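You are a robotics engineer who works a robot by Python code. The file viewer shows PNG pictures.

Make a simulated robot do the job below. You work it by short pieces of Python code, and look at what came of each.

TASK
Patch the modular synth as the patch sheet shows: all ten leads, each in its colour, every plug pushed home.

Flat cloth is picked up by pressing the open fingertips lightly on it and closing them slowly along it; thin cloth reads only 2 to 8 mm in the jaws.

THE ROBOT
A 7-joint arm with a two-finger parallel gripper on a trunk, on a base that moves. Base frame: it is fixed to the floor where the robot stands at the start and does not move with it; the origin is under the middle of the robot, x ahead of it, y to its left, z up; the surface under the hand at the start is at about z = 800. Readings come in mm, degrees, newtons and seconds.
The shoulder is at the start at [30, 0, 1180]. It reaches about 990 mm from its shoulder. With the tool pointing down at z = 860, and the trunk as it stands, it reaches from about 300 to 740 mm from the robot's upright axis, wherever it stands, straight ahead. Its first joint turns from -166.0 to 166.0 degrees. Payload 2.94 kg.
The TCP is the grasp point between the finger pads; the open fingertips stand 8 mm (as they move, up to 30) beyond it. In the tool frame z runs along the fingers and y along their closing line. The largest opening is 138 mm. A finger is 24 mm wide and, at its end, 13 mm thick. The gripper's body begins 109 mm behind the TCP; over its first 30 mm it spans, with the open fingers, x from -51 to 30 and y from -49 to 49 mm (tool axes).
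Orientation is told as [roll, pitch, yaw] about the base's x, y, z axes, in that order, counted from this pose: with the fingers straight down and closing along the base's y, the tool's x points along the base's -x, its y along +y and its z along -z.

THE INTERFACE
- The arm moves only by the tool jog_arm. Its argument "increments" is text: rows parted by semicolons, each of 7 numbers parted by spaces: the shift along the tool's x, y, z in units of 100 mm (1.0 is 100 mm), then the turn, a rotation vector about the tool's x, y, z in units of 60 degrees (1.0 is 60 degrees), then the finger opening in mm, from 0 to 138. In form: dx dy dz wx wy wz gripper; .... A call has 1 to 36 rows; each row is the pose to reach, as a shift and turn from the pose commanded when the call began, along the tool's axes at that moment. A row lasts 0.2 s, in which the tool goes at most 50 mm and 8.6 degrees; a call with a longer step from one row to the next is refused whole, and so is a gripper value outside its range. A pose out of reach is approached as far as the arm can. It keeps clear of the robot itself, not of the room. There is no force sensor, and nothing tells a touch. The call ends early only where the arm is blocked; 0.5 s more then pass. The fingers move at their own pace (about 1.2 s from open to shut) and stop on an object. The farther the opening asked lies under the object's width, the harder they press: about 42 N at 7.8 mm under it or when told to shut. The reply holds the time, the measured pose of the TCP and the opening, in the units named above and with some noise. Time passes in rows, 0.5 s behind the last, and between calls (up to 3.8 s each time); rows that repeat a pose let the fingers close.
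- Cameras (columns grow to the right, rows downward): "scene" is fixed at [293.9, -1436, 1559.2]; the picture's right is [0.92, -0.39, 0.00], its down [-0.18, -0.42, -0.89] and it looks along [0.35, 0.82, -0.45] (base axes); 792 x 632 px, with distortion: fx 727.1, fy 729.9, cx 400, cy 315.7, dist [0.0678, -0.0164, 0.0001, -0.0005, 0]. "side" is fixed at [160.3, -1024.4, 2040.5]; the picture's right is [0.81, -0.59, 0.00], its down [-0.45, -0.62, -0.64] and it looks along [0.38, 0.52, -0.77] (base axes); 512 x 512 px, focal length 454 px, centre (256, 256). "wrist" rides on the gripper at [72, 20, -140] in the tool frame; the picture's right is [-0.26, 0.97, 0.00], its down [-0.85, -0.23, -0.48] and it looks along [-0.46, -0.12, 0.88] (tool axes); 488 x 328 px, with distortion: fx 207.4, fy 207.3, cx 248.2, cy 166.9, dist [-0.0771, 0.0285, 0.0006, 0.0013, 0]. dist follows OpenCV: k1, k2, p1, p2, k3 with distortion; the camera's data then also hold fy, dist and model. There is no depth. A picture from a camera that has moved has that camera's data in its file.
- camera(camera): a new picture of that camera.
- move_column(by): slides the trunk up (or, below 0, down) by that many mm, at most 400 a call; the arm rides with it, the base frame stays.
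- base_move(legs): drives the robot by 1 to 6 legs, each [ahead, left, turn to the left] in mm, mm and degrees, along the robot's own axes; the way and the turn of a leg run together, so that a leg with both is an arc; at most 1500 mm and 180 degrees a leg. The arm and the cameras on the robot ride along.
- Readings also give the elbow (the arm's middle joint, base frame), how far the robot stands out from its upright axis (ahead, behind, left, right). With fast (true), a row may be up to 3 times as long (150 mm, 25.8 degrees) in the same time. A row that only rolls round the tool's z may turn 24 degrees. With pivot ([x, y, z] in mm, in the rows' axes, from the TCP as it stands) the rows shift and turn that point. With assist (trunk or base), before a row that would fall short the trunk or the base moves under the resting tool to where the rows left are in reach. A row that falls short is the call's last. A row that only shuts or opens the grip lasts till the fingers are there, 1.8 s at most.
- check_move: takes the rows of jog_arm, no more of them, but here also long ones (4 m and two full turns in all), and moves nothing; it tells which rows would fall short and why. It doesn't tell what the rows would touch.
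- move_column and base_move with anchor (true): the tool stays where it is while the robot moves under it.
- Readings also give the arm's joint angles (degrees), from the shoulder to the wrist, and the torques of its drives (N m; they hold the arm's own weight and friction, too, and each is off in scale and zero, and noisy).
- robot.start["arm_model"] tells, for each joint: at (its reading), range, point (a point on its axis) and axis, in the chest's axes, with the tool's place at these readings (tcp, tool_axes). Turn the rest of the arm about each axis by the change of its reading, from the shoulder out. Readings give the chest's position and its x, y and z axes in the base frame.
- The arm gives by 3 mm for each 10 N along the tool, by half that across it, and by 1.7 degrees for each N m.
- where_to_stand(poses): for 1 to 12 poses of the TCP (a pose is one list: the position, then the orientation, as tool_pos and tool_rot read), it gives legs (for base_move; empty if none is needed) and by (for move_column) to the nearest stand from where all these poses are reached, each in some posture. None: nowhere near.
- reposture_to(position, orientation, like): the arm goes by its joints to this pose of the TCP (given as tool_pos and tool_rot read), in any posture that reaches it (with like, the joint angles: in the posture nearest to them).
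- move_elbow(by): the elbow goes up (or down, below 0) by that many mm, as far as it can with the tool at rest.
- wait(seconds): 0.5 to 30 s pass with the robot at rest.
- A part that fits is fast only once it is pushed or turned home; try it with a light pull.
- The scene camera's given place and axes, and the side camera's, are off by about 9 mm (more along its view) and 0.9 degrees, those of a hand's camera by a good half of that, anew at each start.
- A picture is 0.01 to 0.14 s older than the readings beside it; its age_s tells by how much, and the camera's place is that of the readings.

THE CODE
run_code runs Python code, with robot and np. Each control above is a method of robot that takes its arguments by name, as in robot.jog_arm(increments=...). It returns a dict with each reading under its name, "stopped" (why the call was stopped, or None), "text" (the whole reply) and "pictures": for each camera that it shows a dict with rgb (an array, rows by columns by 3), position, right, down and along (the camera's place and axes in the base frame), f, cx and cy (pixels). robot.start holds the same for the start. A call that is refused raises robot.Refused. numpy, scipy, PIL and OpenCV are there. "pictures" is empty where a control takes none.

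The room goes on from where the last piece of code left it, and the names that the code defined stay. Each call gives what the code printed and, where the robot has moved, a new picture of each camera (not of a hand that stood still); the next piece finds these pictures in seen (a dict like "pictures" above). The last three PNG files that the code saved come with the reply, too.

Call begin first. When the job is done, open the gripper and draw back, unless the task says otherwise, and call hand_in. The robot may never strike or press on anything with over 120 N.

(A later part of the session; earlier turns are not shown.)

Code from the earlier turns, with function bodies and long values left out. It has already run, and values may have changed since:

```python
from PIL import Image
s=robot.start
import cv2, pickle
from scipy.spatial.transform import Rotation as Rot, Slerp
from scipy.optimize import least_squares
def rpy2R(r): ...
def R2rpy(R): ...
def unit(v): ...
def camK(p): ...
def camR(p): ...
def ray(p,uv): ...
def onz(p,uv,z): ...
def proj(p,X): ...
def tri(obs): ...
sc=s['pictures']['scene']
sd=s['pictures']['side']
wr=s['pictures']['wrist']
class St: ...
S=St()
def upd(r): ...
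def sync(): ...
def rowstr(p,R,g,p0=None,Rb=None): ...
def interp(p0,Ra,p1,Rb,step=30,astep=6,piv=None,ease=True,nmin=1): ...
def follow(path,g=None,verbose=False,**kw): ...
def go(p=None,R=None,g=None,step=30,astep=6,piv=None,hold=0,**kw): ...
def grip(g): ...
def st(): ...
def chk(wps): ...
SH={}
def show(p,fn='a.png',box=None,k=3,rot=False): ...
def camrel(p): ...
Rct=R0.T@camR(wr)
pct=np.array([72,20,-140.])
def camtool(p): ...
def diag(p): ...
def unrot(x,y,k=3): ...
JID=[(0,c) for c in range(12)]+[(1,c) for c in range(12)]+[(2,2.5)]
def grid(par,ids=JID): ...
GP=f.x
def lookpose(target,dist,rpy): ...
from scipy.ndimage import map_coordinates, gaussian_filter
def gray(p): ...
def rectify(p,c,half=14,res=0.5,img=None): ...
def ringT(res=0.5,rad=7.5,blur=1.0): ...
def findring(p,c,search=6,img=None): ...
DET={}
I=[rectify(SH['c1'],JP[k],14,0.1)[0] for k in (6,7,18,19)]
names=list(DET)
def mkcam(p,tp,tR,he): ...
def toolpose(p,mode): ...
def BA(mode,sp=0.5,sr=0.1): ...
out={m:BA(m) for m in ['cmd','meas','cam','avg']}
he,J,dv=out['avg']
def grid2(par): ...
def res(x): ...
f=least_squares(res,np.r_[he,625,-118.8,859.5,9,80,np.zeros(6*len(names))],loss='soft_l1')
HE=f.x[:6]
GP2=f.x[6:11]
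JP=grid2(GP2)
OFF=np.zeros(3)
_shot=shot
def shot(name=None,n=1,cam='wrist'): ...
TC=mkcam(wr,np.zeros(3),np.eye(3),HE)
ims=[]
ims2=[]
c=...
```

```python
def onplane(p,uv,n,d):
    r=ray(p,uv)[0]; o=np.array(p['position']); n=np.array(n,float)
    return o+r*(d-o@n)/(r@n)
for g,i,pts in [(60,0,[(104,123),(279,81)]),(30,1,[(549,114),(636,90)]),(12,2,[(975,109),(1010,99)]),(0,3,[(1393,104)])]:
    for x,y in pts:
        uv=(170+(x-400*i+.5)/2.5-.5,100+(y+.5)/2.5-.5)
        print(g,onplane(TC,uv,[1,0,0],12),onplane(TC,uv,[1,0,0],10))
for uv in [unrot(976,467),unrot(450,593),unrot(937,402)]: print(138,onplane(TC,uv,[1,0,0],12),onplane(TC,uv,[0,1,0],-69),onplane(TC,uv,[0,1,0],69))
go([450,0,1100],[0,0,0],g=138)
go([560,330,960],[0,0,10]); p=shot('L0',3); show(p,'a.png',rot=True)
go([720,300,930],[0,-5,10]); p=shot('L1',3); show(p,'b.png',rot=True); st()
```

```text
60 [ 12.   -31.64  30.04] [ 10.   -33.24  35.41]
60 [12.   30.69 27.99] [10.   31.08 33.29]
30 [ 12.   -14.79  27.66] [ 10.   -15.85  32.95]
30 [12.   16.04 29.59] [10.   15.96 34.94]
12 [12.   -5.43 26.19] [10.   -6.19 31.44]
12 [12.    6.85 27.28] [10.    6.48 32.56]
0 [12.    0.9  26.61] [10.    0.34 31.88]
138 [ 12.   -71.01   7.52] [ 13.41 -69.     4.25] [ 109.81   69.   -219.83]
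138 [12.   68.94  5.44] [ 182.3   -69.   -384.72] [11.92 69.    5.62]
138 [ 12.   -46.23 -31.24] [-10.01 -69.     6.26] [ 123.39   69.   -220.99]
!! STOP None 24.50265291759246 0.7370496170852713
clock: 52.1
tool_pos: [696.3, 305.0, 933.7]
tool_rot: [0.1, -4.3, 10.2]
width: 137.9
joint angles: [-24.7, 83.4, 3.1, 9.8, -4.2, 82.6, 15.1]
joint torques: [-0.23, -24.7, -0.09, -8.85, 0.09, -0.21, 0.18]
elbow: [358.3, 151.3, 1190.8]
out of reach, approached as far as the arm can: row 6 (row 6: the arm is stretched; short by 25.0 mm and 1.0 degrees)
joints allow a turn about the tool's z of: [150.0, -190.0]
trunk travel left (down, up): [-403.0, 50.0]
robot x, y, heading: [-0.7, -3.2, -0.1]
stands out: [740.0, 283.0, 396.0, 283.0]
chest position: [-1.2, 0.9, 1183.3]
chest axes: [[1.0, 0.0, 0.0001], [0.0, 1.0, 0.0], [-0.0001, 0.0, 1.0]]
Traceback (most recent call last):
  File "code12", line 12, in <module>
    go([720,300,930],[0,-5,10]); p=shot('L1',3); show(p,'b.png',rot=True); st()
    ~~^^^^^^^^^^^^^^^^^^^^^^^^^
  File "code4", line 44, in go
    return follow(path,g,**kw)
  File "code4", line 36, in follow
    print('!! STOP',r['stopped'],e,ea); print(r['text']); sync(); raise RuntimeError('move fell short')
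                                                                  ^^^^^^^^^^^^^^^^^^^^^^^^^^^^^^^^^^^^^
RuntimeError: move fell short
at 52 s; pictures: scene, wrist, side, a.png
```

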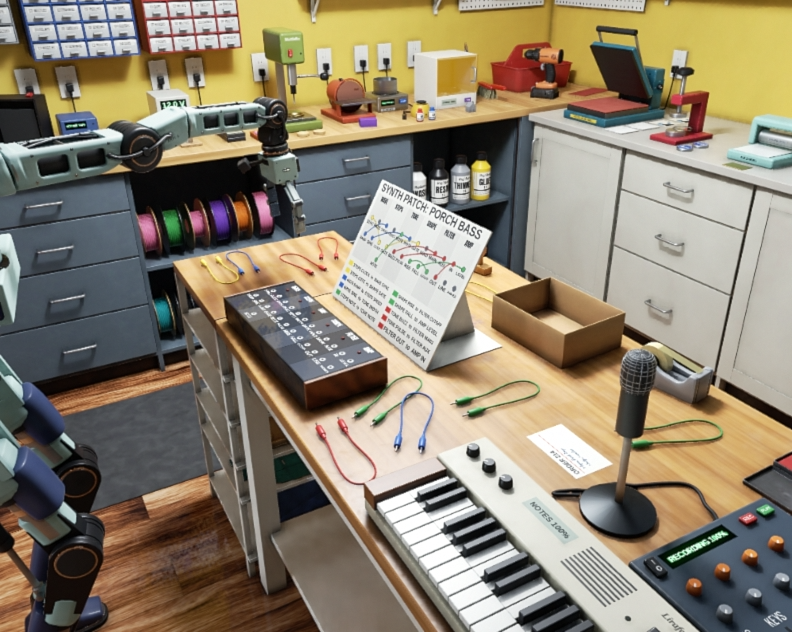

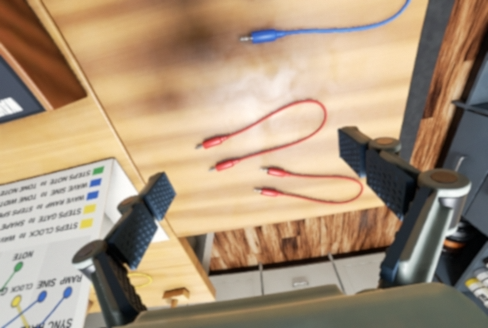

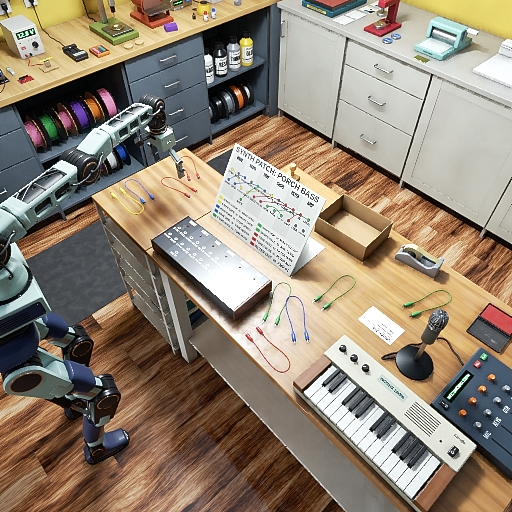

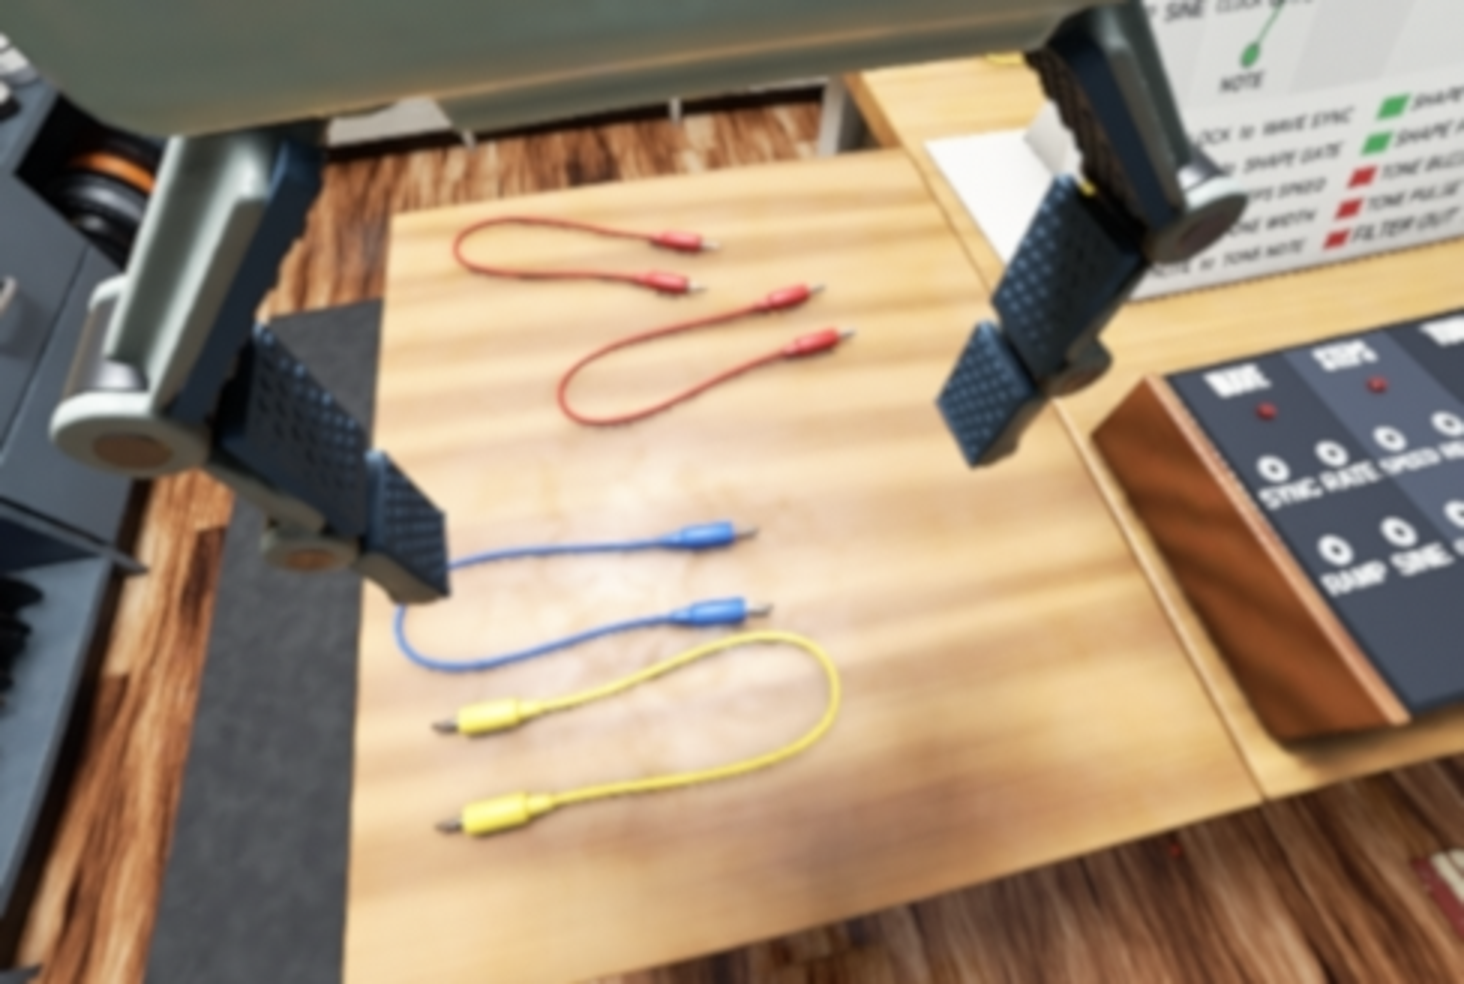

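```python
AM=s['arm_model']; Q0=np.array(AM['at']); PT=np.array(AM['point']); AX=np.array([unit(a) for a in AM['axis']]); RNG=np.array(AM['range'])
TCP0=np.array(AM['tcp']); TR0=np.array(AM['tool_axes']).T
def fk(q,ch=None):
    if ch is None: ch=(np.array(S.r['chest position']),np.array(S.r['chest axes']).T)
    R=ch[1].copy(); t=ch[0].copy(); pts=[]; axs=[]
    for i in range(7):
        pts.append(R@PT[i]+t); axs.append(R@AX[i])
        Ri=Rot.from_rotvec(AX[i]*np.radians(q[i]-Q0[i])).as_matrix()
        t=t+R@(PT[i]-Ri@PT[i]); R=R@Ri
    return R@TCP0+t,R@TR0,np.array(pts),np.array(axs)
a=fk(S.q); print(a[0],R2rpy(a[1]),S.mp,a[2])
go([600,320,940],[0,0,10]); p=shot('L1',3); diag(SH['L1'])
go([540,400,900],[0,0,60]); p=shot('L2',3); show(p,'a.png',rot=True); st()
print('blue cab',onz(sc,[(160,371),(0,402)],0), onz(sd,[(145,170),(212,130),(270,105),(0,245)],0))
print('blue top edge',tri([(sc,(292,141)),(sd,(123,53))]),tri([(sc,(530,113)),(sd,(279,-2))]))
print('white cab',onz(sd,[(283,97),(332,138),(400,187),(484,247)],0))
print('table edges',onz(sd,[(91,196),(186,148),(150,248),(390,500),(278,169),(512,330)],800))
print('table edges sc',onz(sc,[(173,262),(335,231),(215,323),(445,632),(490,257),(792,427)],800))
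```

```text
[695.5  305.63 934.24] [ 0.03 -4.36 10.23] [696.3 305.  933.7] [[  28.81    0.9  1043.3 ]
 [  28.8     0.9  1183.3 ]
 [ 126.3    45.77 1195.73]
 [ 356.55  153.64 1190.78]
 [ 460.22  200.53 1218.64]
 [ 675.17  301.75 1205.45]
 [ 680.4   302.72 1135.65]]
cam-cmd [-1.4  -2.36 -1.9 ] [ 0.13 -0.38  0.07] meas-cmd [ 0.5 -0.9  0.4] [ 0.03 -0.2  -0.3 ]
cmd [540. 400. 900.] [ 0.  0. 60.] meas [540.2 399.6 899.6] [-0.3  0.1 59.8] w 137.9 q [-31.5  61.8  13.5  60.6 -14.2  59.  -14.3] elb [308.0, 180.9, 1326.7] t 55.8
blue cab [[ 395.91 1319.72    0.  ]
 [-178.33 1324.29    0.  ]] [[ 996.62 1438.18    0.  ]
 [1627.89 1562.85    0.  ]
 [2193.6  1576.68    0.  ]
 [ -25.04 1323.1     0.  ]]
blue top edge (array([1000.48, 1320.29,  879.48]), [[-2.9, 1.2], [1.9, -1.2]]) (array([2125.53, 1410.36,  877.28]), [[-2.3, 1.3], [1.5, -1.0]])
white cab [[2352.93 1608.59    0.  ]
 [2299.54  948.49    0.  ]
 [2299.06  271.99    0.  ]
 [2302.13 -389.98    0.  ]]
table edges [[  419.5    454.78   800.  ]
 [  886.     501.8    800.  ]
 [  481.89    68.89   800.  ]
 [  576.2  -1012.75   800.  ]
 [ 1127.9    146.68   800.  ]
 [ 1240.79  -903.76   800.  ]]
table edges sc [[ 443.53  471.82  800.  ]
 [ 918.53  531.57  800.  ]
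 [ 481.31   72.01  800.  ]
 [ 593.69 -872.72  800.  ]
 [1244.83  172.06  800.  ]
 [1343.25 -720.92  800.  ]]
at 56 s; pictures: scene, wrist, side, a.png
```

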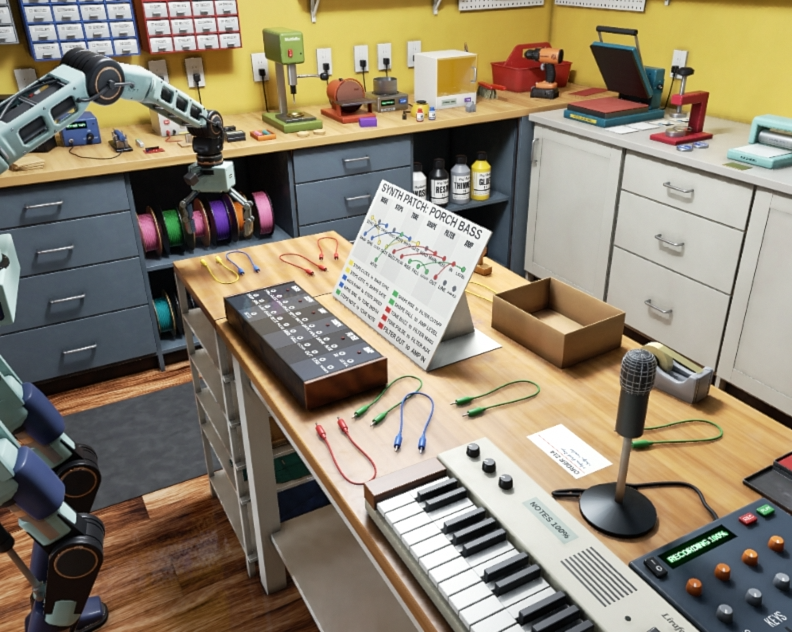

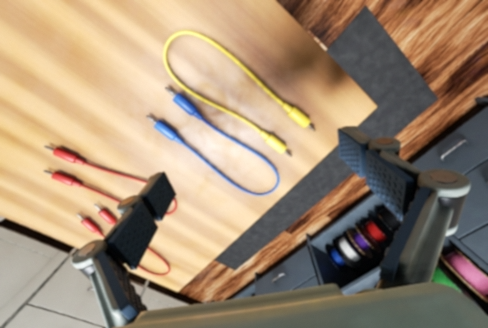

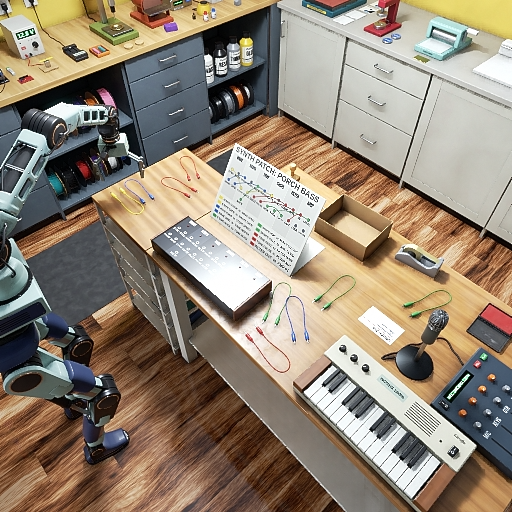

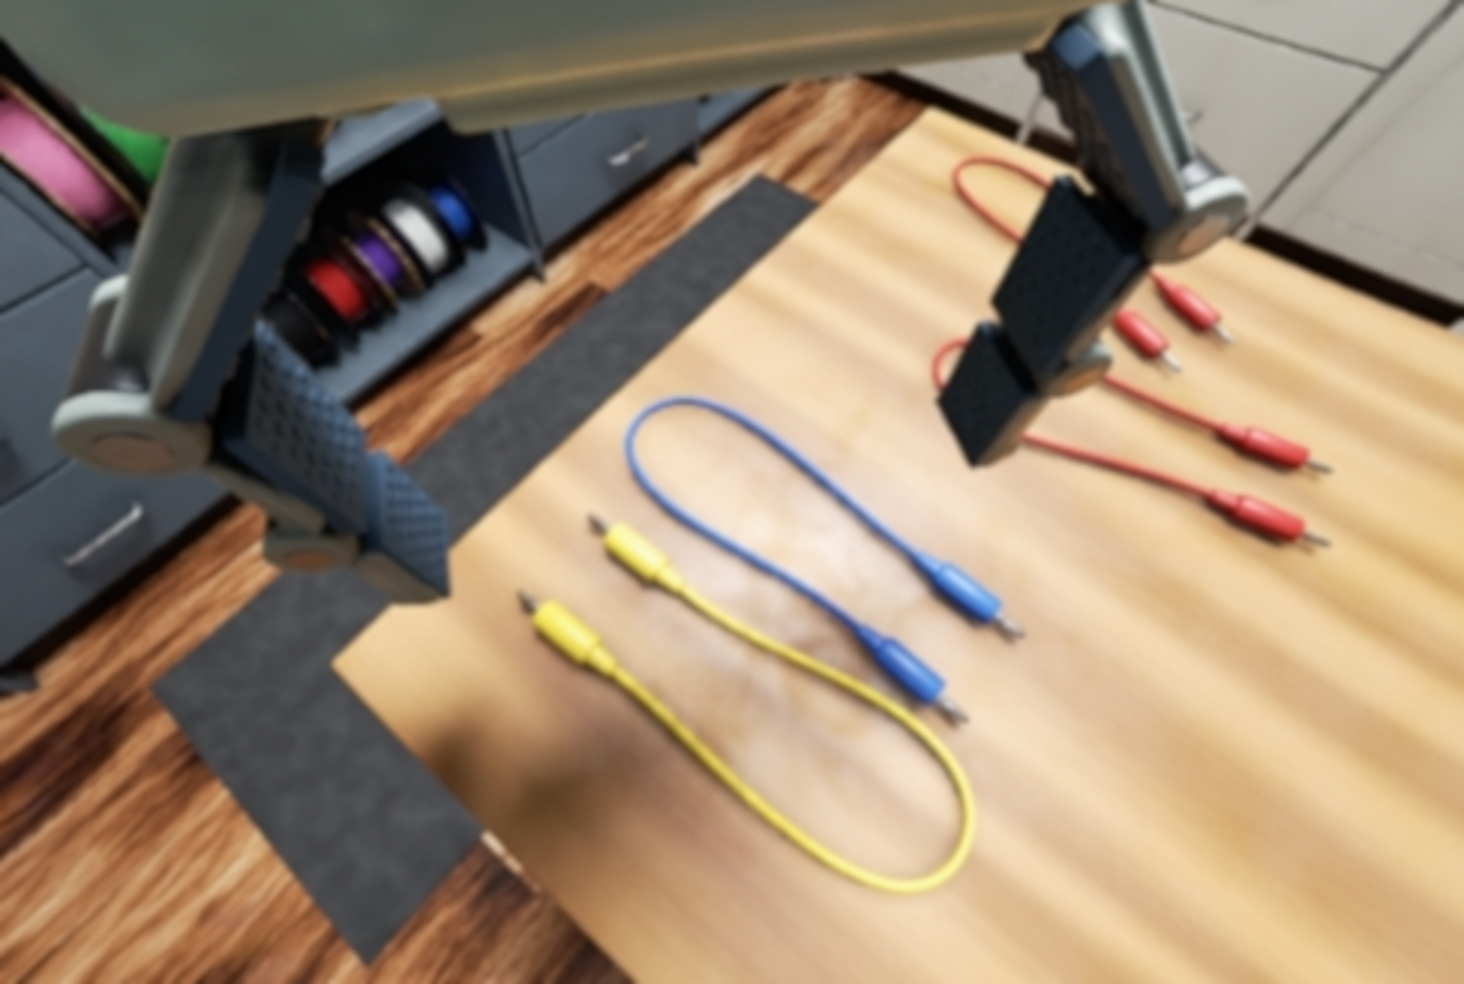

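```python
A=[(435,827),(466,821),(530,808),(555,802),(431,728),(460,722),(520,712),(545,708),(772,609),(744,610),(694,613),(670,617),(759,533),(732,535),(686,539),(664,542)]
B=[(519,593),(541,612),(594,650),(613,667),(589,515),(610,533),(663,571),(683,588),(968,721),(939,693),(884,651),(862,630),(1024,636),(995,611),(941,571),(920,555)]
X=[]
for a,b in zip(A,B):
    x,e=tri([(SH['L0'],unrot(*a)),(SH['L2'],unrot(*b))]); X.append(x); print(x,e, onz(SH['L2'],unrot(*b),805))
X=np.array([onz(SH['L2'],unrot(*b),805) for b in B]).reshape(4,4,3)
print(np.linalg.norm(np.diff(X,axis=1),axis=2))
cab=[(613,667),(680,728),(750,797),(820,856),(870,882),(910,887),(950,868),(968,820),(955,770),(910,720),(840,678),(760,641),(683,588)]
C=onz(SH['L2'],[unrot(*c) for c in cab],802); print(np.linalg.norm(np.diff(C,axis=0),axis=1).sum())
show(SH['L2'],'a.png',box=(140,80,330,170),k=8)
```

```text
[486.7  458.21 795.99] [[-0.0, -0.3], [-0.2, 0.2]] [486.35 453.91 805.  ]
[488.02 440.05 809.14] [[-0.0, -0.2], [-0.1, 0.2]] [487.81 441.72 805.  ]
[490.98 403.13 847.33] [[-0.1, 0.7], [0.6, -0.5]] [492.94 416.06 805.  ]
[490.9  386.09 881.42] [[-0.0, 0.5], [0.5, -0.4]] [493.86 406.28 805.  ]
[527.44 460.63 804.94] [[-0.0, 0.1], [0.1, -0.0]] [527.52 460.57 805.  ]
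[528.14 446.55 808.33] [[0.1, -0.3], [-0.3, 0.1]] [528.39 448.18 805.  ]
[528.47 414.83 824.14] [[-0.2, 0.2], [0.3, 0.0]] [532.53 420.8  805.  ]
[527.6  402.31 832.9 ] [[-0.0, 0.0], [0.0, 0.0]] [533.26 410.11 805.  ]
[565.49 303.3  817.91] [[0.1, 0.1], [-0.0, -0.3]] [570.37 301.04 805.  ]
[565.81 316.23 819.04] [[0.1, 0.1], [-0.0, -0.2]] [571.05 314.52 805.  ]
[573.9  338.86 792.5 ] [[-0.4, -0.2], [0.1, 0.5]] [569.07 338.69 805.  ]
[567.41 350.   811.57] [[-0.3, -0.1], [0.2, 0.4]] [569.51 349.7  805.  ]
[604.12 304.97 817.91] [[0.3, 0.2], [-0.2, -0.5]] [611.42 303.11 805.  ]
[602.49 318.44 821.86] [[0.3, 0.1], [-0.2, -0.4]] [611.87 316.85 805.  ]
[607.65 341.17 809.77] [[0.5, 0.1], [-0.4, -0.6]] [610.49 341.91 805.  ]
[604.23 351.43 815.81] [[0.2, 0.0], [-0.2, -0.3]] [610.1  352.11 805.  ]
[[12.27 26.17  9.83]
 [12.42 27.68 10.71]
 [13.5  24.25 11.02]
 [13.74 25.1  10.2 ]]
294.74238941486965
at 56 s; pictures: a.png
```

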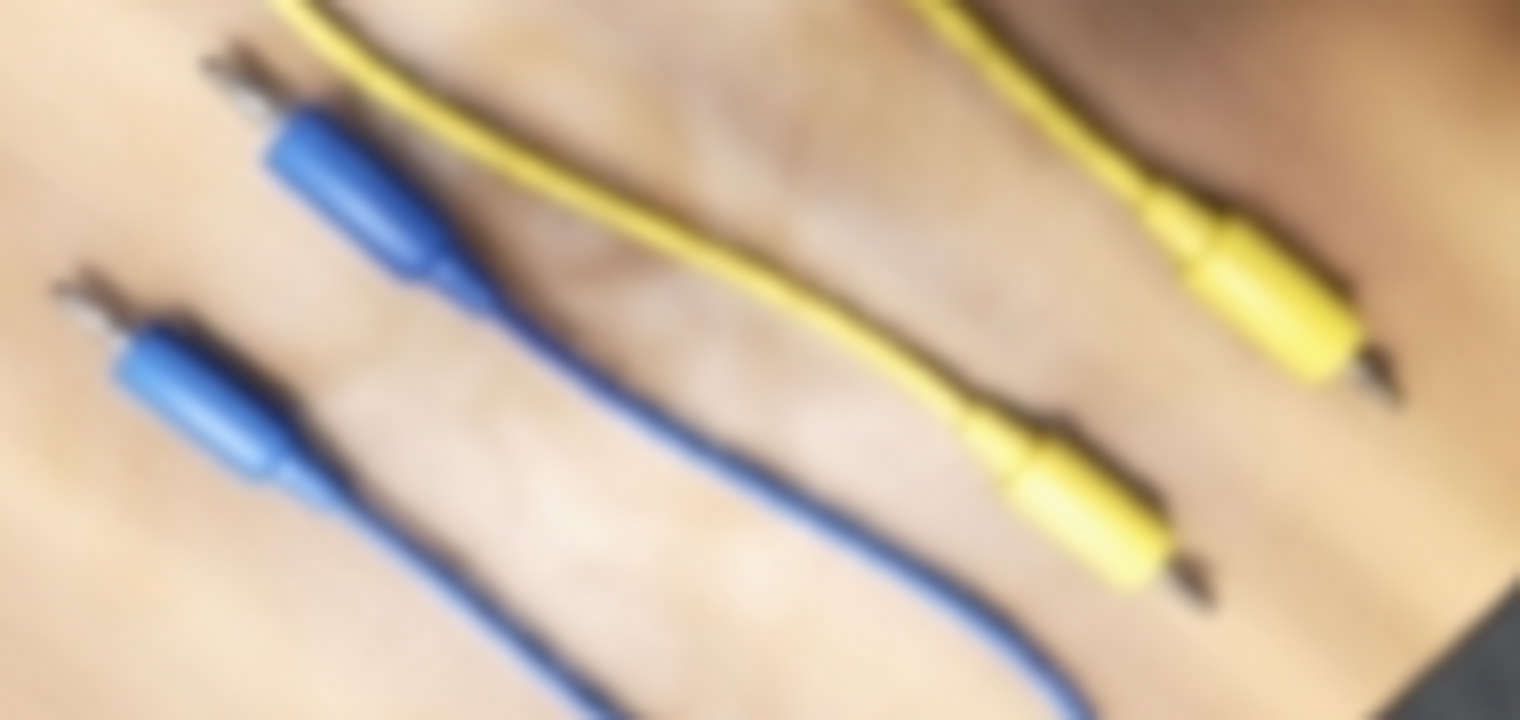

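```python
def jac(q,pt=None):
    p,R,pts,axs=fk(q); p=p if pt is None else pt
    return np.vstack([np.cross(axs,p-pts).T/1000,axs.T])
def tau(n=1):
    T=[np.array(S.r['joint torques'])]
    for i in range(n-1): upd(robot.wait(seconds=0.5)); T.append(np.array(S.r['joint torques']))
    return np.mean(T,0)
go([560,190,900],[0,0,10],g=0); go([560,190,838]); 
t0=None
for z in [836,834,832,830,828.5,827,825.5,824]:
    go([560,190,z]); t=tau(3)
    if t0 is None: t0=t
    Jm=jac(S.q); F=np.linalg.lstsq(Jm[:3].T,-(t-t0),rcond=None)[0]
    print(z,S.mp-S.p,t,F, fk(S.q)[0]-S.p)
    if F[2]>12: break
go([560,190,860])
```

```text
836 [-0.7 -2.7  0.7] [ -0.36 -19.86   0.17  -6.26   0.19  -0.08   0.11] [0. 0. 0.] [-2.32 -0.73  0.62]
834 [-0.2 -1.3  0.6] [ -0.33 -19.82   0.18  -6.31   0.14  -0.03   0.13] [-0.05  0.01  0.06] [-2.2   0.38  0.54]
832 [-0.3 -1.7  1.6] [ -0.47 -19.94   0.01  -6.23   0.17  -0.06   0.13] [ 0.09  0.09 -0.21] [-1.61  0.64  1.  ]
830 [-1.  -1.2  0.8] [ -0.35 -19.95  -0.07  -6.21   0.19  -0.06   0.15] [ 0.09  0.25 -0.26] [-2.05  0.53  0.49]
828.5 [-0.2 -1.4 -0.2] [ -0.27 -19.64   0.09  -6.47   0.14  -0.07   0.13] [-0.52 -0.03  0.63] [-1.75  0.69  1.01]
827 [-0.5 -2.1  1.5] [ -0.41 -19.95   0.12  -6.31   0.17  -0.09   0.11] [-0.04 -0.01 -0.13] [-1.51  0.5   0.97]
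825.5 [ 0.3 -1.3  0.7] [ -0.18 -19.73   0.08  -6.17   0.12  -0.11   0.13] [-0.06  0.22  0.23] [-1.91 -0.71  0.49]
824 [ 0.3 -1.3  2.1] [ -0.4  -17.95  -0.02  -5.58   0.14  -0.27   0.14] [-0.53 -0.08  3.76] [-1.29 -0.48  2.76]
at 72 s; pictures: scene, wrist, side
```

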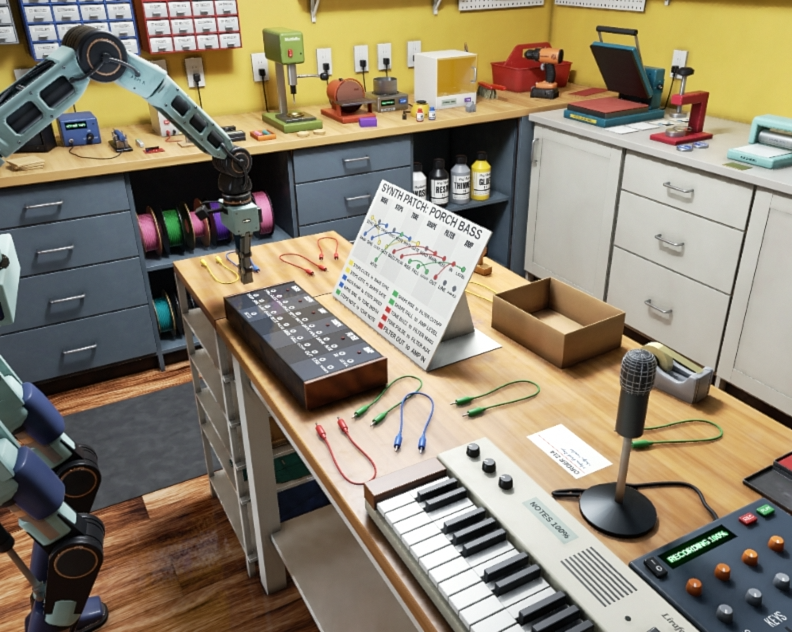

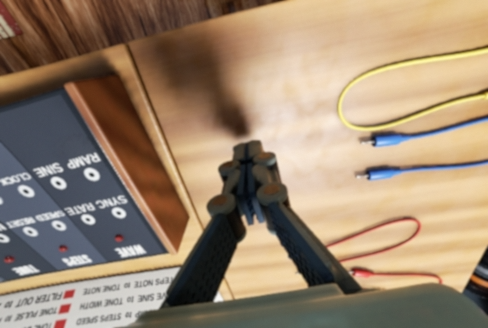

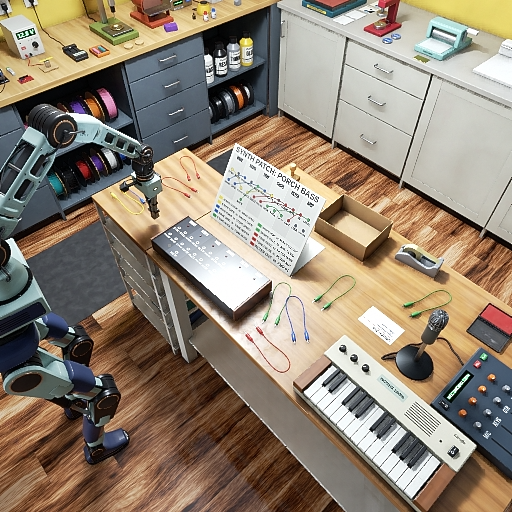

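```python
def recal(n=6,d=3):
    P=[];Rr=[]; p0=S.p.copy()
    for i in range(n):
        go(p0+np.array([0,0,d*((i+1)%2)]))
        c=_shot(); a,b=camtool(c)
        P+=[S.mp-S.p,a-S.p]; Rr+=[Rot.from_matrix(S.mR@S.R.T).as_rotvec(),Rot.from_matrix(b@S.R.T).as_rotvec()]
    dp=np.mean(P,0); dr=np.mean(Rr,0)
    S.p=S.p+dp; S.R=Rot.from_rotvec(dr).as_matrix()@S.R
    print('recal',dp,np.degrees(dr))
from PIL import ImageDraw
def ortho(p,c,z,half=(60,60),res=0.25,tick=20,marks=(),fn=None):
    # top view, x up, y to the left
    gx=np.arange(c[0]+half[0],c[0]-half[0],-res); gy=np.arange(c[1]+half[1],c[1]-half[1],-res)
    X,Y=np.meshgrid(gx,gy,indexing='ij'); P=np.c_[X.ravel(),Y.ravel(),np.full(X.size,z)]
    cc=(P-p['position'])@camR(p); uv=proj(p,P); bad=(cc[:,2]<=0)|(np.hypot(cc[:,0],cc[:,1])>1.9*cc[:,2]); uv[bad]=-10
    im=cv2.remap(p['rgb'],uv[:,0].reshape(X.shape).astype(np.float32),uv[:,1].reshape(X.shape).astype(np.float32),cv2.INTER_CUBIC)
    im=Image.fromarray(im); d=ImageDraw.Draw(im)
    for x in np.arange(np.ceil(gx[-1]/tick)*tick,gx[0],tick):
        v=(gx[0]-x)/res; d.text((2,v-5),'%d'%x,fill=(0,255,255))
        for y in np.arange(np.ceil(gy[-1]/tick)*tick,gy[0],tick):
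            u=(gy[0]-y)/res; d.line([u-2,v,u+2,v],fill=(0,255,255)); d.line([u,v-2,u,v+2],fill=(0,255,255))
    for y in np.arange(np.ceil(gy[-1]/tick)*tick,gy[0],tick): d.text(((gy[0]-y)/res-8,2),'%d'%y,fill=(0,255,255))
    for m in marks:
        u=(gy[0]-m[1])/res; v=(gx[0]-m[0])/res; d.ellipse([u-2,v-2,u+2,v+2],outline=(255,0,255))
    if fn: im.save(fn)
    return np.array(im)
go([560,250,900],g=60); recal()
go([520,380,860],[0,25,-84],g=80); p1=shot('Y1a',3); st()
go([530,430,850],[0,-10,0]); p2=shot('Y1b',3); st()
Image.fromarray(np.hstack([ortho(p,(510,430),805.5,(50,50),0.15,10) for p in (p1,p2)])).save('a.png')
```

```text
recal [-1.25 -0.47  0.86] [ 0.12 -0.11 -0.35]
cmd [520. 380. 860.] [  0.  25. -84.] meas [520.2 378.3 860.5] [ -0.1  24.8 -83.9] w 79.9 q [-26.6  56.3   1.9  84.1  38.1  36.3  81. ] elb [312.7, 143.4, 1350.2] t 80.1
cmd [530. 430. 850.] [ -0. -10.   0.] meas [530.2 429.5 849.8] [ -0.5 -10.    0.2] w 79.9 q [-47.4  63.   -6.9  67.5  -1.8  42.8  45.6] elb [263.5, 246.0, 1316.1] t 83.4
at 83 s; pictures: scene, wrist, side, a.png
```

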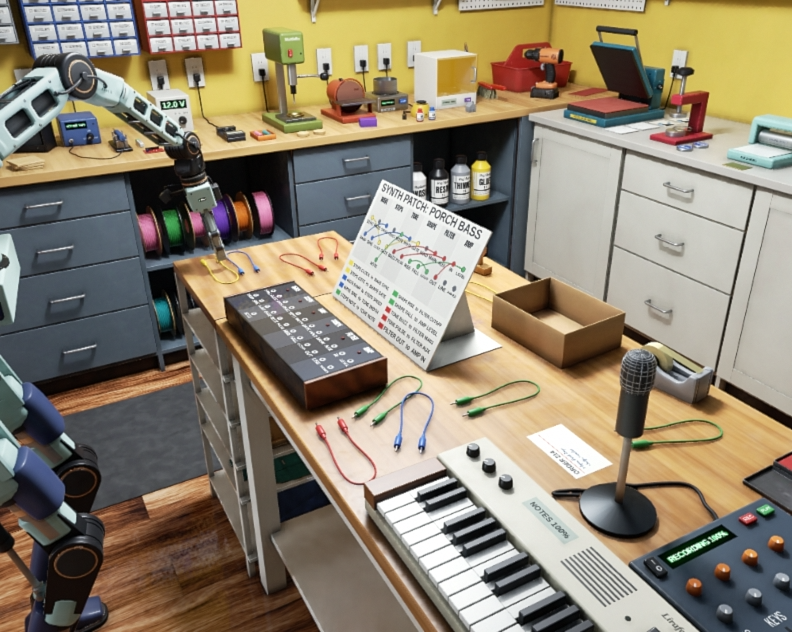

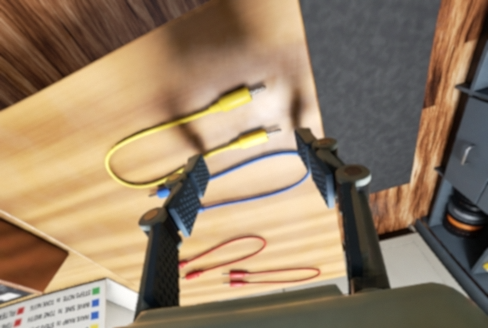

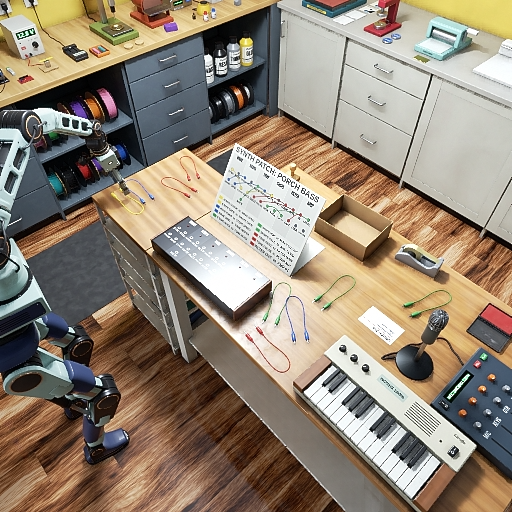

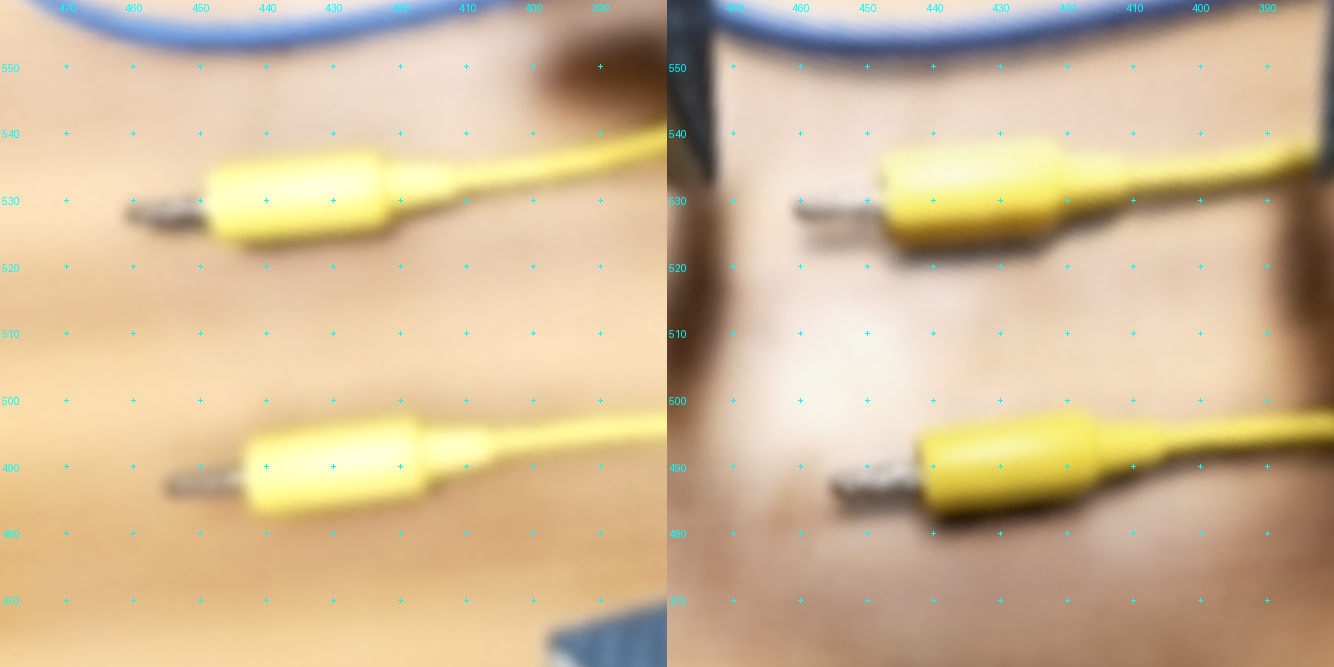

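```python
PL=dict(r=6.0,L=25.0,rr=3.3,Lr=11.0,rp=1.9,Lp=13.5)
def feat(rgb,col):
    f=rgb.astype(np.float32); R_,G_,B_=f[...,0],f[...,1],f[...,2]; s_=R_+G_+B_+60
    if col=='b': v=(B_-R_)/s_; lo,hi=0.03,0.2
    if col=='g': v=(G_-np.maximum(R_,B_))/s_; lo,hi=-0.01,0.13
    if col=='r': v=(R_+B_*0.8-1.8*G_)/s_; lo,hi=0.06,0.24
    if col=='y': v=(G_-0.78*R_-0.22*B_)/s_; lo,hi=-0.008,0.025
    return np.clip((v-lo)/(hi-lo),0,1)
def perp(a):
    u=np.cross(a,[0,0,1.]) if abs(a[2])<0.9 else np.cross(a,[1.,0,0]); u=unit(u); return u,np.cross(a,u)
_ang=np.linspace(0,2*np.pi,24,endpoint=False)
def cylhull(p,F,a,s0,s1,r):
    u,v=perp(a); ring=r*(np.outer(np.cos(_ang),u)+np.outer(np.sin(_ang),v))
    P=np.vstack([F+a*s0+ring,F+a*s1+ring]); uv=proj(p,P)
    idx=cv2.convexHull(uv.astype(np.float32),returnPoints=False).ravel()
    return uv[idx]
def sdpoly(H,pts):
    e=np.roll(H,-1,0)-H; n=np.c_[e[:,1],-e[:,0]]; n/=np.linalg.norm(n,axis=1)[:,None]+1e-12
    if ((H.mean(0)-H[0])@n[0])>0: n=-n
    return (pts@n.T-(H*n).sum(1)).max(1)
def plughulls(p,F,a,pl=None):
    pl=pl or PL
    return [cylhull(p,F,a,-pl['L'],0,pl['r']),cylhull(p,F,a,-pl['L']-pl['Lr'],-pl['L'],pl['rr']),cylhull(p,F,a,-pl['L']-pl['Lr']-6,-pl['L']-pl['Lr'],2.0),cylhull(p,F,a,0,pl['Lp'],pl['rp'])]
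def roi(p,F,a,m=5,occ=None):
    Hs=plughulls(p,F,a); Hh=np.vstack(Hs); lo=np.floor(Hh.min(0)-m).astype(int); hi=np.ceil(Hh.max(0)+m).astype(int)
    h,w=p['rgb'].shape[:2]; lo=np.maximum(lo,0); hi=np.minimum(hi,[w-1,h-1])
    U,V=np.meshgrid(np.arange(lo[0],hi[0]+1),np.arange(lo[1],hi[1]+1)); pts=np.c_[U.ravel(),V.ravel()]
    d=np.minimum(sdpoly(Hs[0],pts),sdpoly(Hs[1],pts)+1.5); k=d<m
    if occ is not None: k&=~occ[pts[:,1],pts[:,0]]
    return pts[k]
def plugres(p,Fi,pts,F,a,grow=0,sig=0.55):
    Hs=plughulls(p,F,a); d=np.min([sdpoly(H,pts) for H in Hs[:3]],0)
    return 1/(1+np.exp(np.clip((d-grow)/sig,-30,30)))-Fi[pts[:,1],pts[:,0]]
def sph(az,el): az,el=np.radians([az,el]); return np.array([np.cos(az)*np.cos(el),np.sin(az)*np.cos(el),np.sin(el)])
def fitplug(ps,col,F,a,z=None,flat=False,it=2,occs=None):
    F=np.array(F,float); a=unit(a); Fi=[feat(p['rgb'],col) for p in ps]; occs=occs or [None]*len(ps)
    if flat: a=unit([a[0],a[1],0])
    if z is not None: F[2]=z
    for k in range(it):
        pts=[roi(p,F,a,7 if k==0 else 4,o) for p,o in zip(ps,occs)]; u,v=perp(a)
        def un(x): 
            return F+np.array([x[0],x[1],0 if z is not None else x[2]]), unit(a+u*x[3]/20+(0 if flat else v*x[4]/20))
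        def res(x):
            F1,a1=un(x)
            return np.concatenate([plugres(p,fi,pt,F1,a1,x[5],1.2 if k==0 else 0.55) for p,fi,pt in zip(ps,Fi,pts)]+[x*0.02])
        f=least_squares(res,np.zeros(6),diff_step=None,x_scale=1.0,jac=lambda x:np.array([(res(x+0.05*e)-res(x-0.05*e))/0.1 for e in np.eye(6)]).T,max_nfev=25)
        F,a=un(f.x)
    return F,a,dict(rms=round(float(np.std(f.fun)),3),grow=round(float(f.x[5]),2),az=round(float(np.degrees(np.arctan2(a[1],a[0]))),1),el=round(float(np.degrees(np.arcsin(a[2]))),1))
def overlay(p,plugs,c=None,half=36,k=8,pts=(),draw=True):
    if c is None: c=proj(p,plugs[0][0]-plugs[0][1]*8)
    x0,y0=int(c[0])-half,int(c[1])-half
    im=Image.fromarray(p['rgb']).crop((x0,y0,x0+2*half,y0+2*half)).resize((2*half*k,2*half*k),Image.BICUBIC); d=ImageDraw.Draw(im)
    T=lambda uv:[tuple(v) for v in (np.atleast_2d(uv)-[x0,y0]+.5)*k-.5]
    for F,a in plugs:
        Hs=plughulls(p,F,a)
        for H in (Hs[0],Hs[1],Hs[3]):
            if draw: d.polygon(T(H),outline=(255,0,255))
    for P in pts:
        u,v=T(proj(p,P))[0]; d.line([u-4,v,u+4,v],fill=(0,255,255)); d.line([u,v-4,u,v+4],fill=(0,255,255))
    return np.array(im)
def save(ims,fn='a.png'):
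    h=max(i.shape[0] for i in ims); Image.fromarray(np.hstack([np.pad(i,((0,h-i.shape[0]),(0,0),(0,0))) for i in ims])).save(fn)
ps=[SH['Y1a'],SH['Y1b']]
for F0 in [(488.7,442,806),(530,448,806)]:
    F,a,inf=fitplug(ps,'y',F0,sph(96,0)); print(F,inf)
    for p in ps: print('  ',*fitplug([p],'y',F0,sph(96,0),z=806,flat=True))
save([overlay(p,[(F,a)]) for p in ps])
ps=[SH['L0'],SH['L1'],SH['L2']]
F,a,inf=fitplug(ps,'b',(611,317,806),sph(-87,0)); print(F,inf)
save([overlay(p,[(F,a)],half=25) for p in ps],'b.png')
```

```text
[489.55 441.46 808.12] {'rms': 0.138, 'grow': -1.14, 'az': 96.9, 'el': 1.9}
   [488.93 441.49 806.  ] [-0.14  0.99  0.  ] {'rms': 0.127, 'grow': -0.78, 'az': 97.9, 'el': 0.0}
   [490.4  441.53 806.  ] [-0.1   0.99  0.  ] {'rms': 0.124, 'grow': -1.31, 'az': 95.9, 'el': 0.0}
[529.66 446.98 809.05] {'rms': 0.178, 'grow': -1.22, 'az': 95.6, 'el': 3.0}
   [529.46 447.31 806.  ] [-0.11  0.99  0.  ] {'rms': 0.128, 'grow': -0.73, 'az': 96.1, 'el': 0.0}
   [531.51 447.39 806.  ] [-0.06  1.    0.  ] {'rms': 0.183, 'grow': -1.55, 'az': 93.7, 'el': 0.0}
[612.48 317.79 799.59] {'rms': 0.136, 'grow': -0.65, 'az': -80.6, 'el': -13.7}
at 83 s; pictures: a.png, b.png
```

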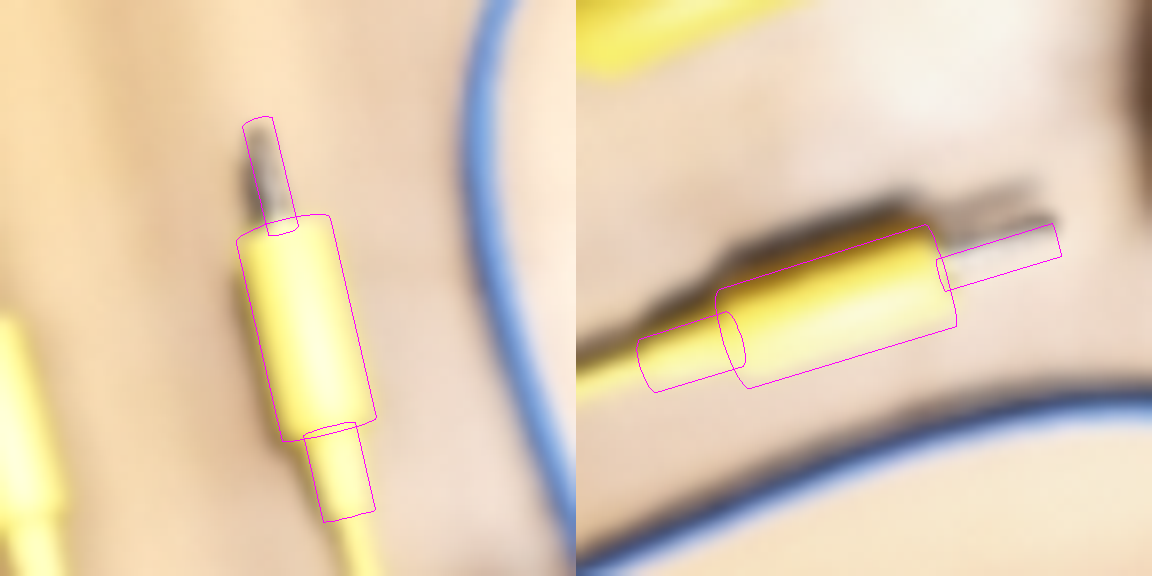

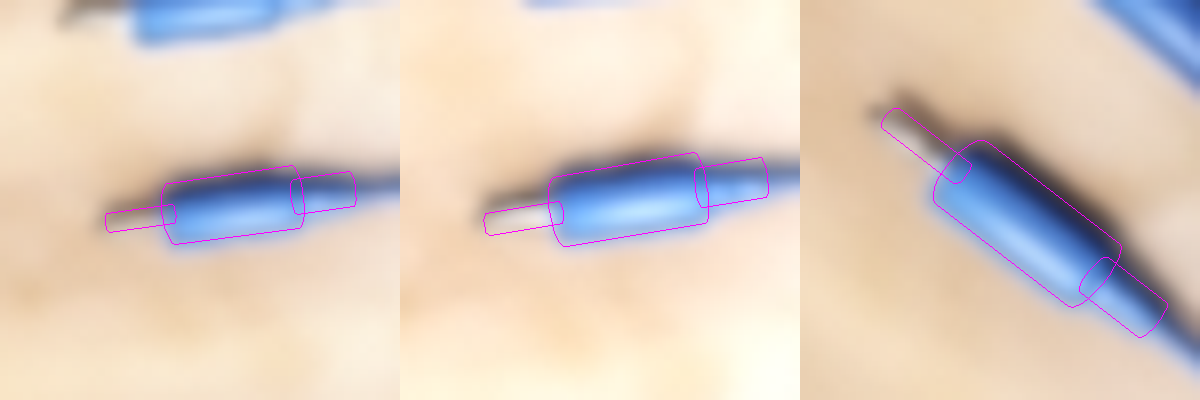

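```python
ZT=26.7
def pickpose(F,az,th=40,zs=800,sc=19.5,clr=0.8):
    R=rpy2R([0,90-th,az+180]); C=np.array([F[0],F[1],0])-sph(az,0)*sc; C[2]=zs+clr
    return C-R@np.array([-12,0,ZT]),R
def force(t,t0,pt=None):
    W=np.array([1,1,1,1,2,3,3.])
    return np.linalg.lstsq(jac(S.q,pt)[:3].T*W[:,None],-(t-t0)*W,rcond=None)[0]
F=np.array([488.9,441.8,806]); az=97
P,R=pickpose(F,az); print(P,chk([(P+[0,0,60],R),(P,R)]))
go(S.p+[0,0,40],g=40); go(P+[0,0,60],R); go(P+[0,0,18],g=30); st()
p=shot('h',3); F1,a1,inf=fitplug([p],'y',F,sph(az,0),z=806,flat=True); print(F1,inf)
save([overlay(p,[(F1,a1)],half=60,k=6)])
```

```text
[492.83 409.8  827.15] every row is in reach
cmd [492.83 409.8  845.15] [ -0.  50. -83.] meas [492.6 408.2 844.9] [ -0.2  49.8 -83. ] w 29.9 q [-4.4 67.1 25.4 89.2 56.  32.3 46.5] elb [372.3, 40.8, 1298.2] t 88.9
[489.02 441.93 806.  ] {'rms': 0.098, 'grow': -0.76, 'az': 98.6, 'el': 0.0}
at 89 s; pictures: scene, wrist, side, a.png
```

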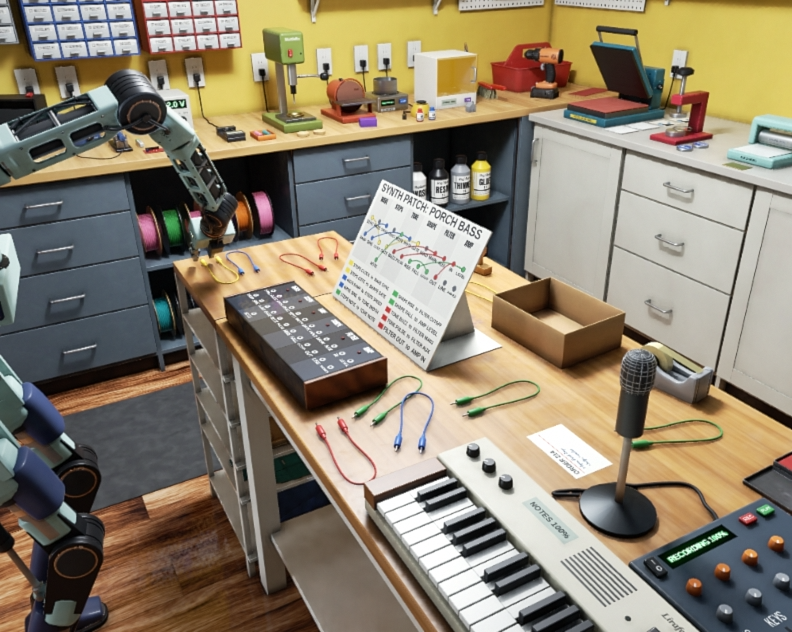

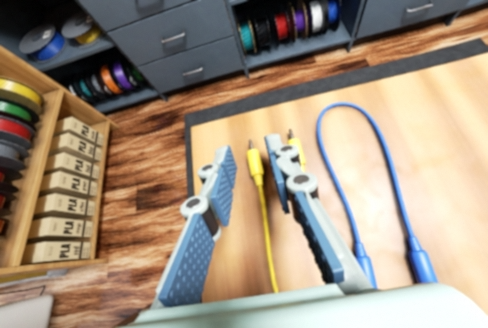

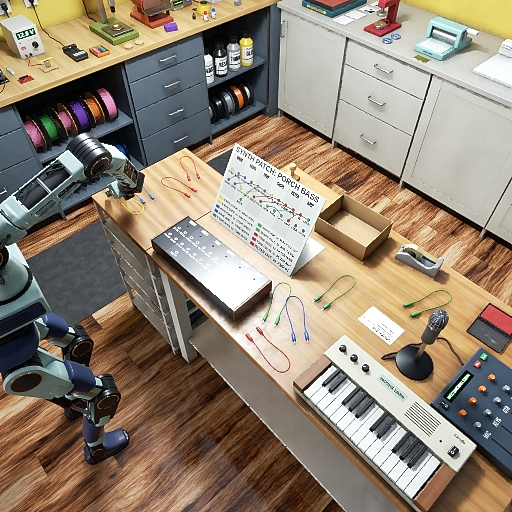

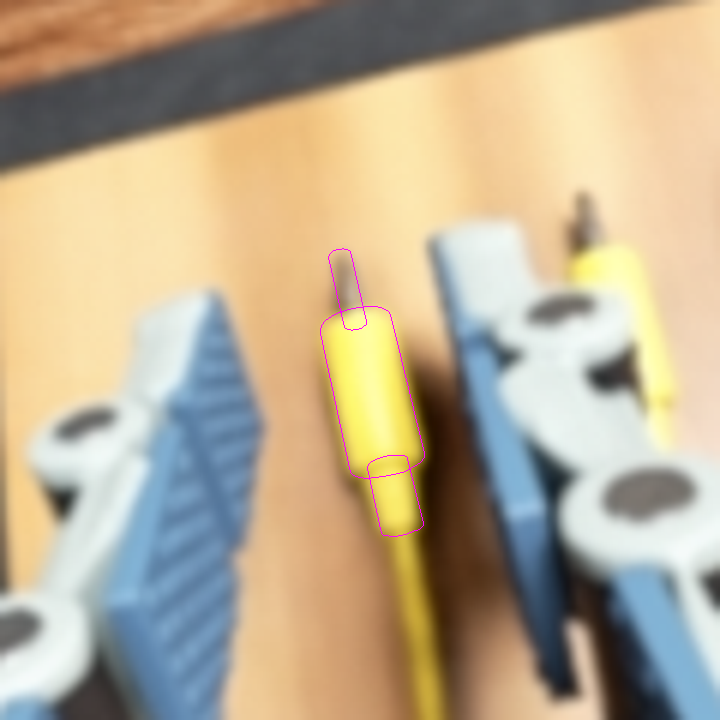

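```python
def touch(d=(0,0,-1),dist=10,step=1.0,thr=2.5,n=2,verbose=True,pt=None):
    d=unit(d); p0=S.p.copy()
    go(p0+d*step); t0=tau(3); k=step
    while k<dist-1e-6:
        k+=step; go(p0+d*k); t=tau(n); Fv=force(t,t0,pt)
        if verbose: print('%.1f'%k,S.p,Fv)
        if -Fv@d>thr: return True,-Fv@d
    return False,-Fv@d
go(P+[0,0,5],g=22,step=8)
print(touch(dist=9),P)
```

```text
2.0 [492.83 409.8  830.15] [-0.24 -0.52  0.21]
3.0 [492.83 409.8  829.15] [0.07 0.12 0.42]
4.0 [492.83 409.8  828.15] [ 0.1  -0.35  2.74]
(True, np.float64(2.744586819432505)) [492.83 409.8  827.15]
at 94 s; pictures: scene, wrist, side
```

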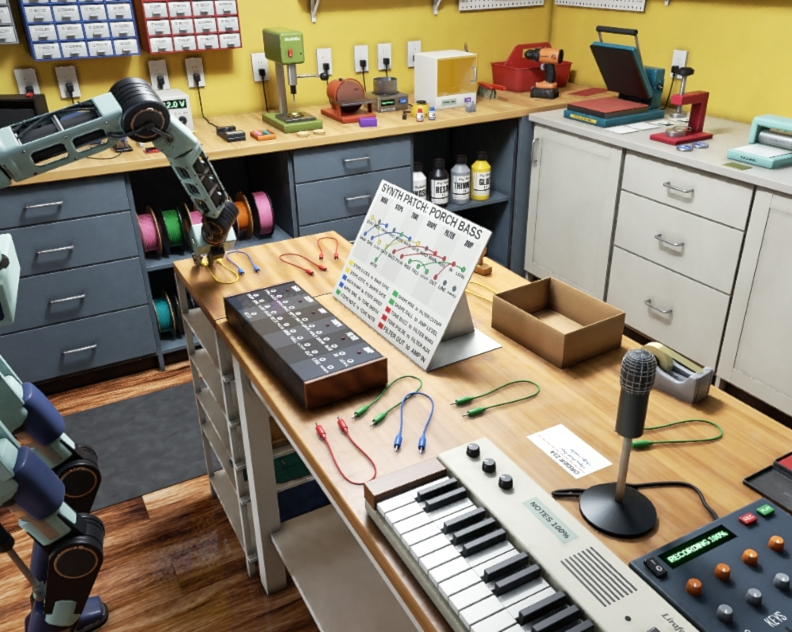

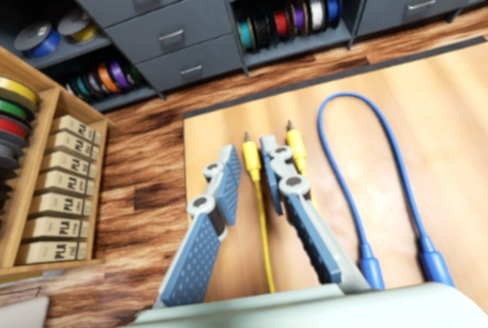

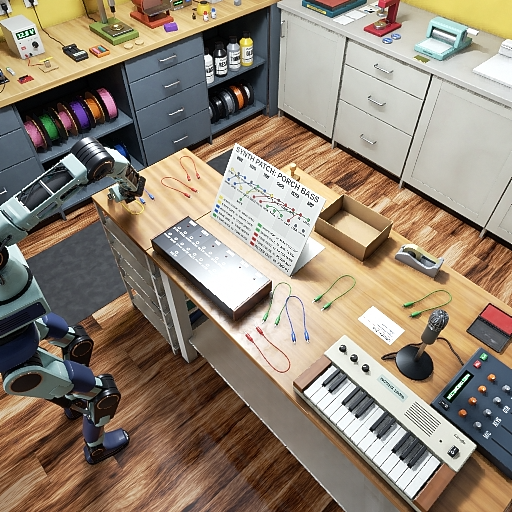

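```python
go([P[0],P[1],828.6]); p0=shot('pre',3); Fp,ap,inf=fitplug([p0],'y',F,sph(az,0),z=806,flat=True); print(Fp,inf)
grip(14); grip(0); upd(robot.wait(seconds=0.5)); print(S.w); p1=shot('post',3)
Fp,ap,inf=fitplug([p1],'y',F,sph(az,0),z=806,flat=True); print(Fp,inf)
Ft=p1['eR'].T@(Fp-p1['ep']); at=p1['eR'].T@ap; print(Ft,at)
go(S.p+[0,0,40],step=10); p2=shot('lift',3); print(S.w)
save([overlay(p0,[(Fp,ap)],k=7),overlay(p1,[(Fp,ap)],k=7),overlay(p2,[(p2['ep']+p2['eR']@Ft,p2['eR']@at)],k=7)])
```

```text
[488.93 442.06 806.  ] {'rms': 0.126, 'grow': -1.06, 'az': 97.3, 'el': 0.0}
11.5
[486.67 430.7  806.  ] {'rms': 0.314, 'grow': 3.49, 'az': 140.3, 'el': 0.0}
[-2.31 -3.35 31.  ] [ 0.47 -0.68  0.56]
11.5
at 98 s; pictures: scene, wrist, side, a.png
```

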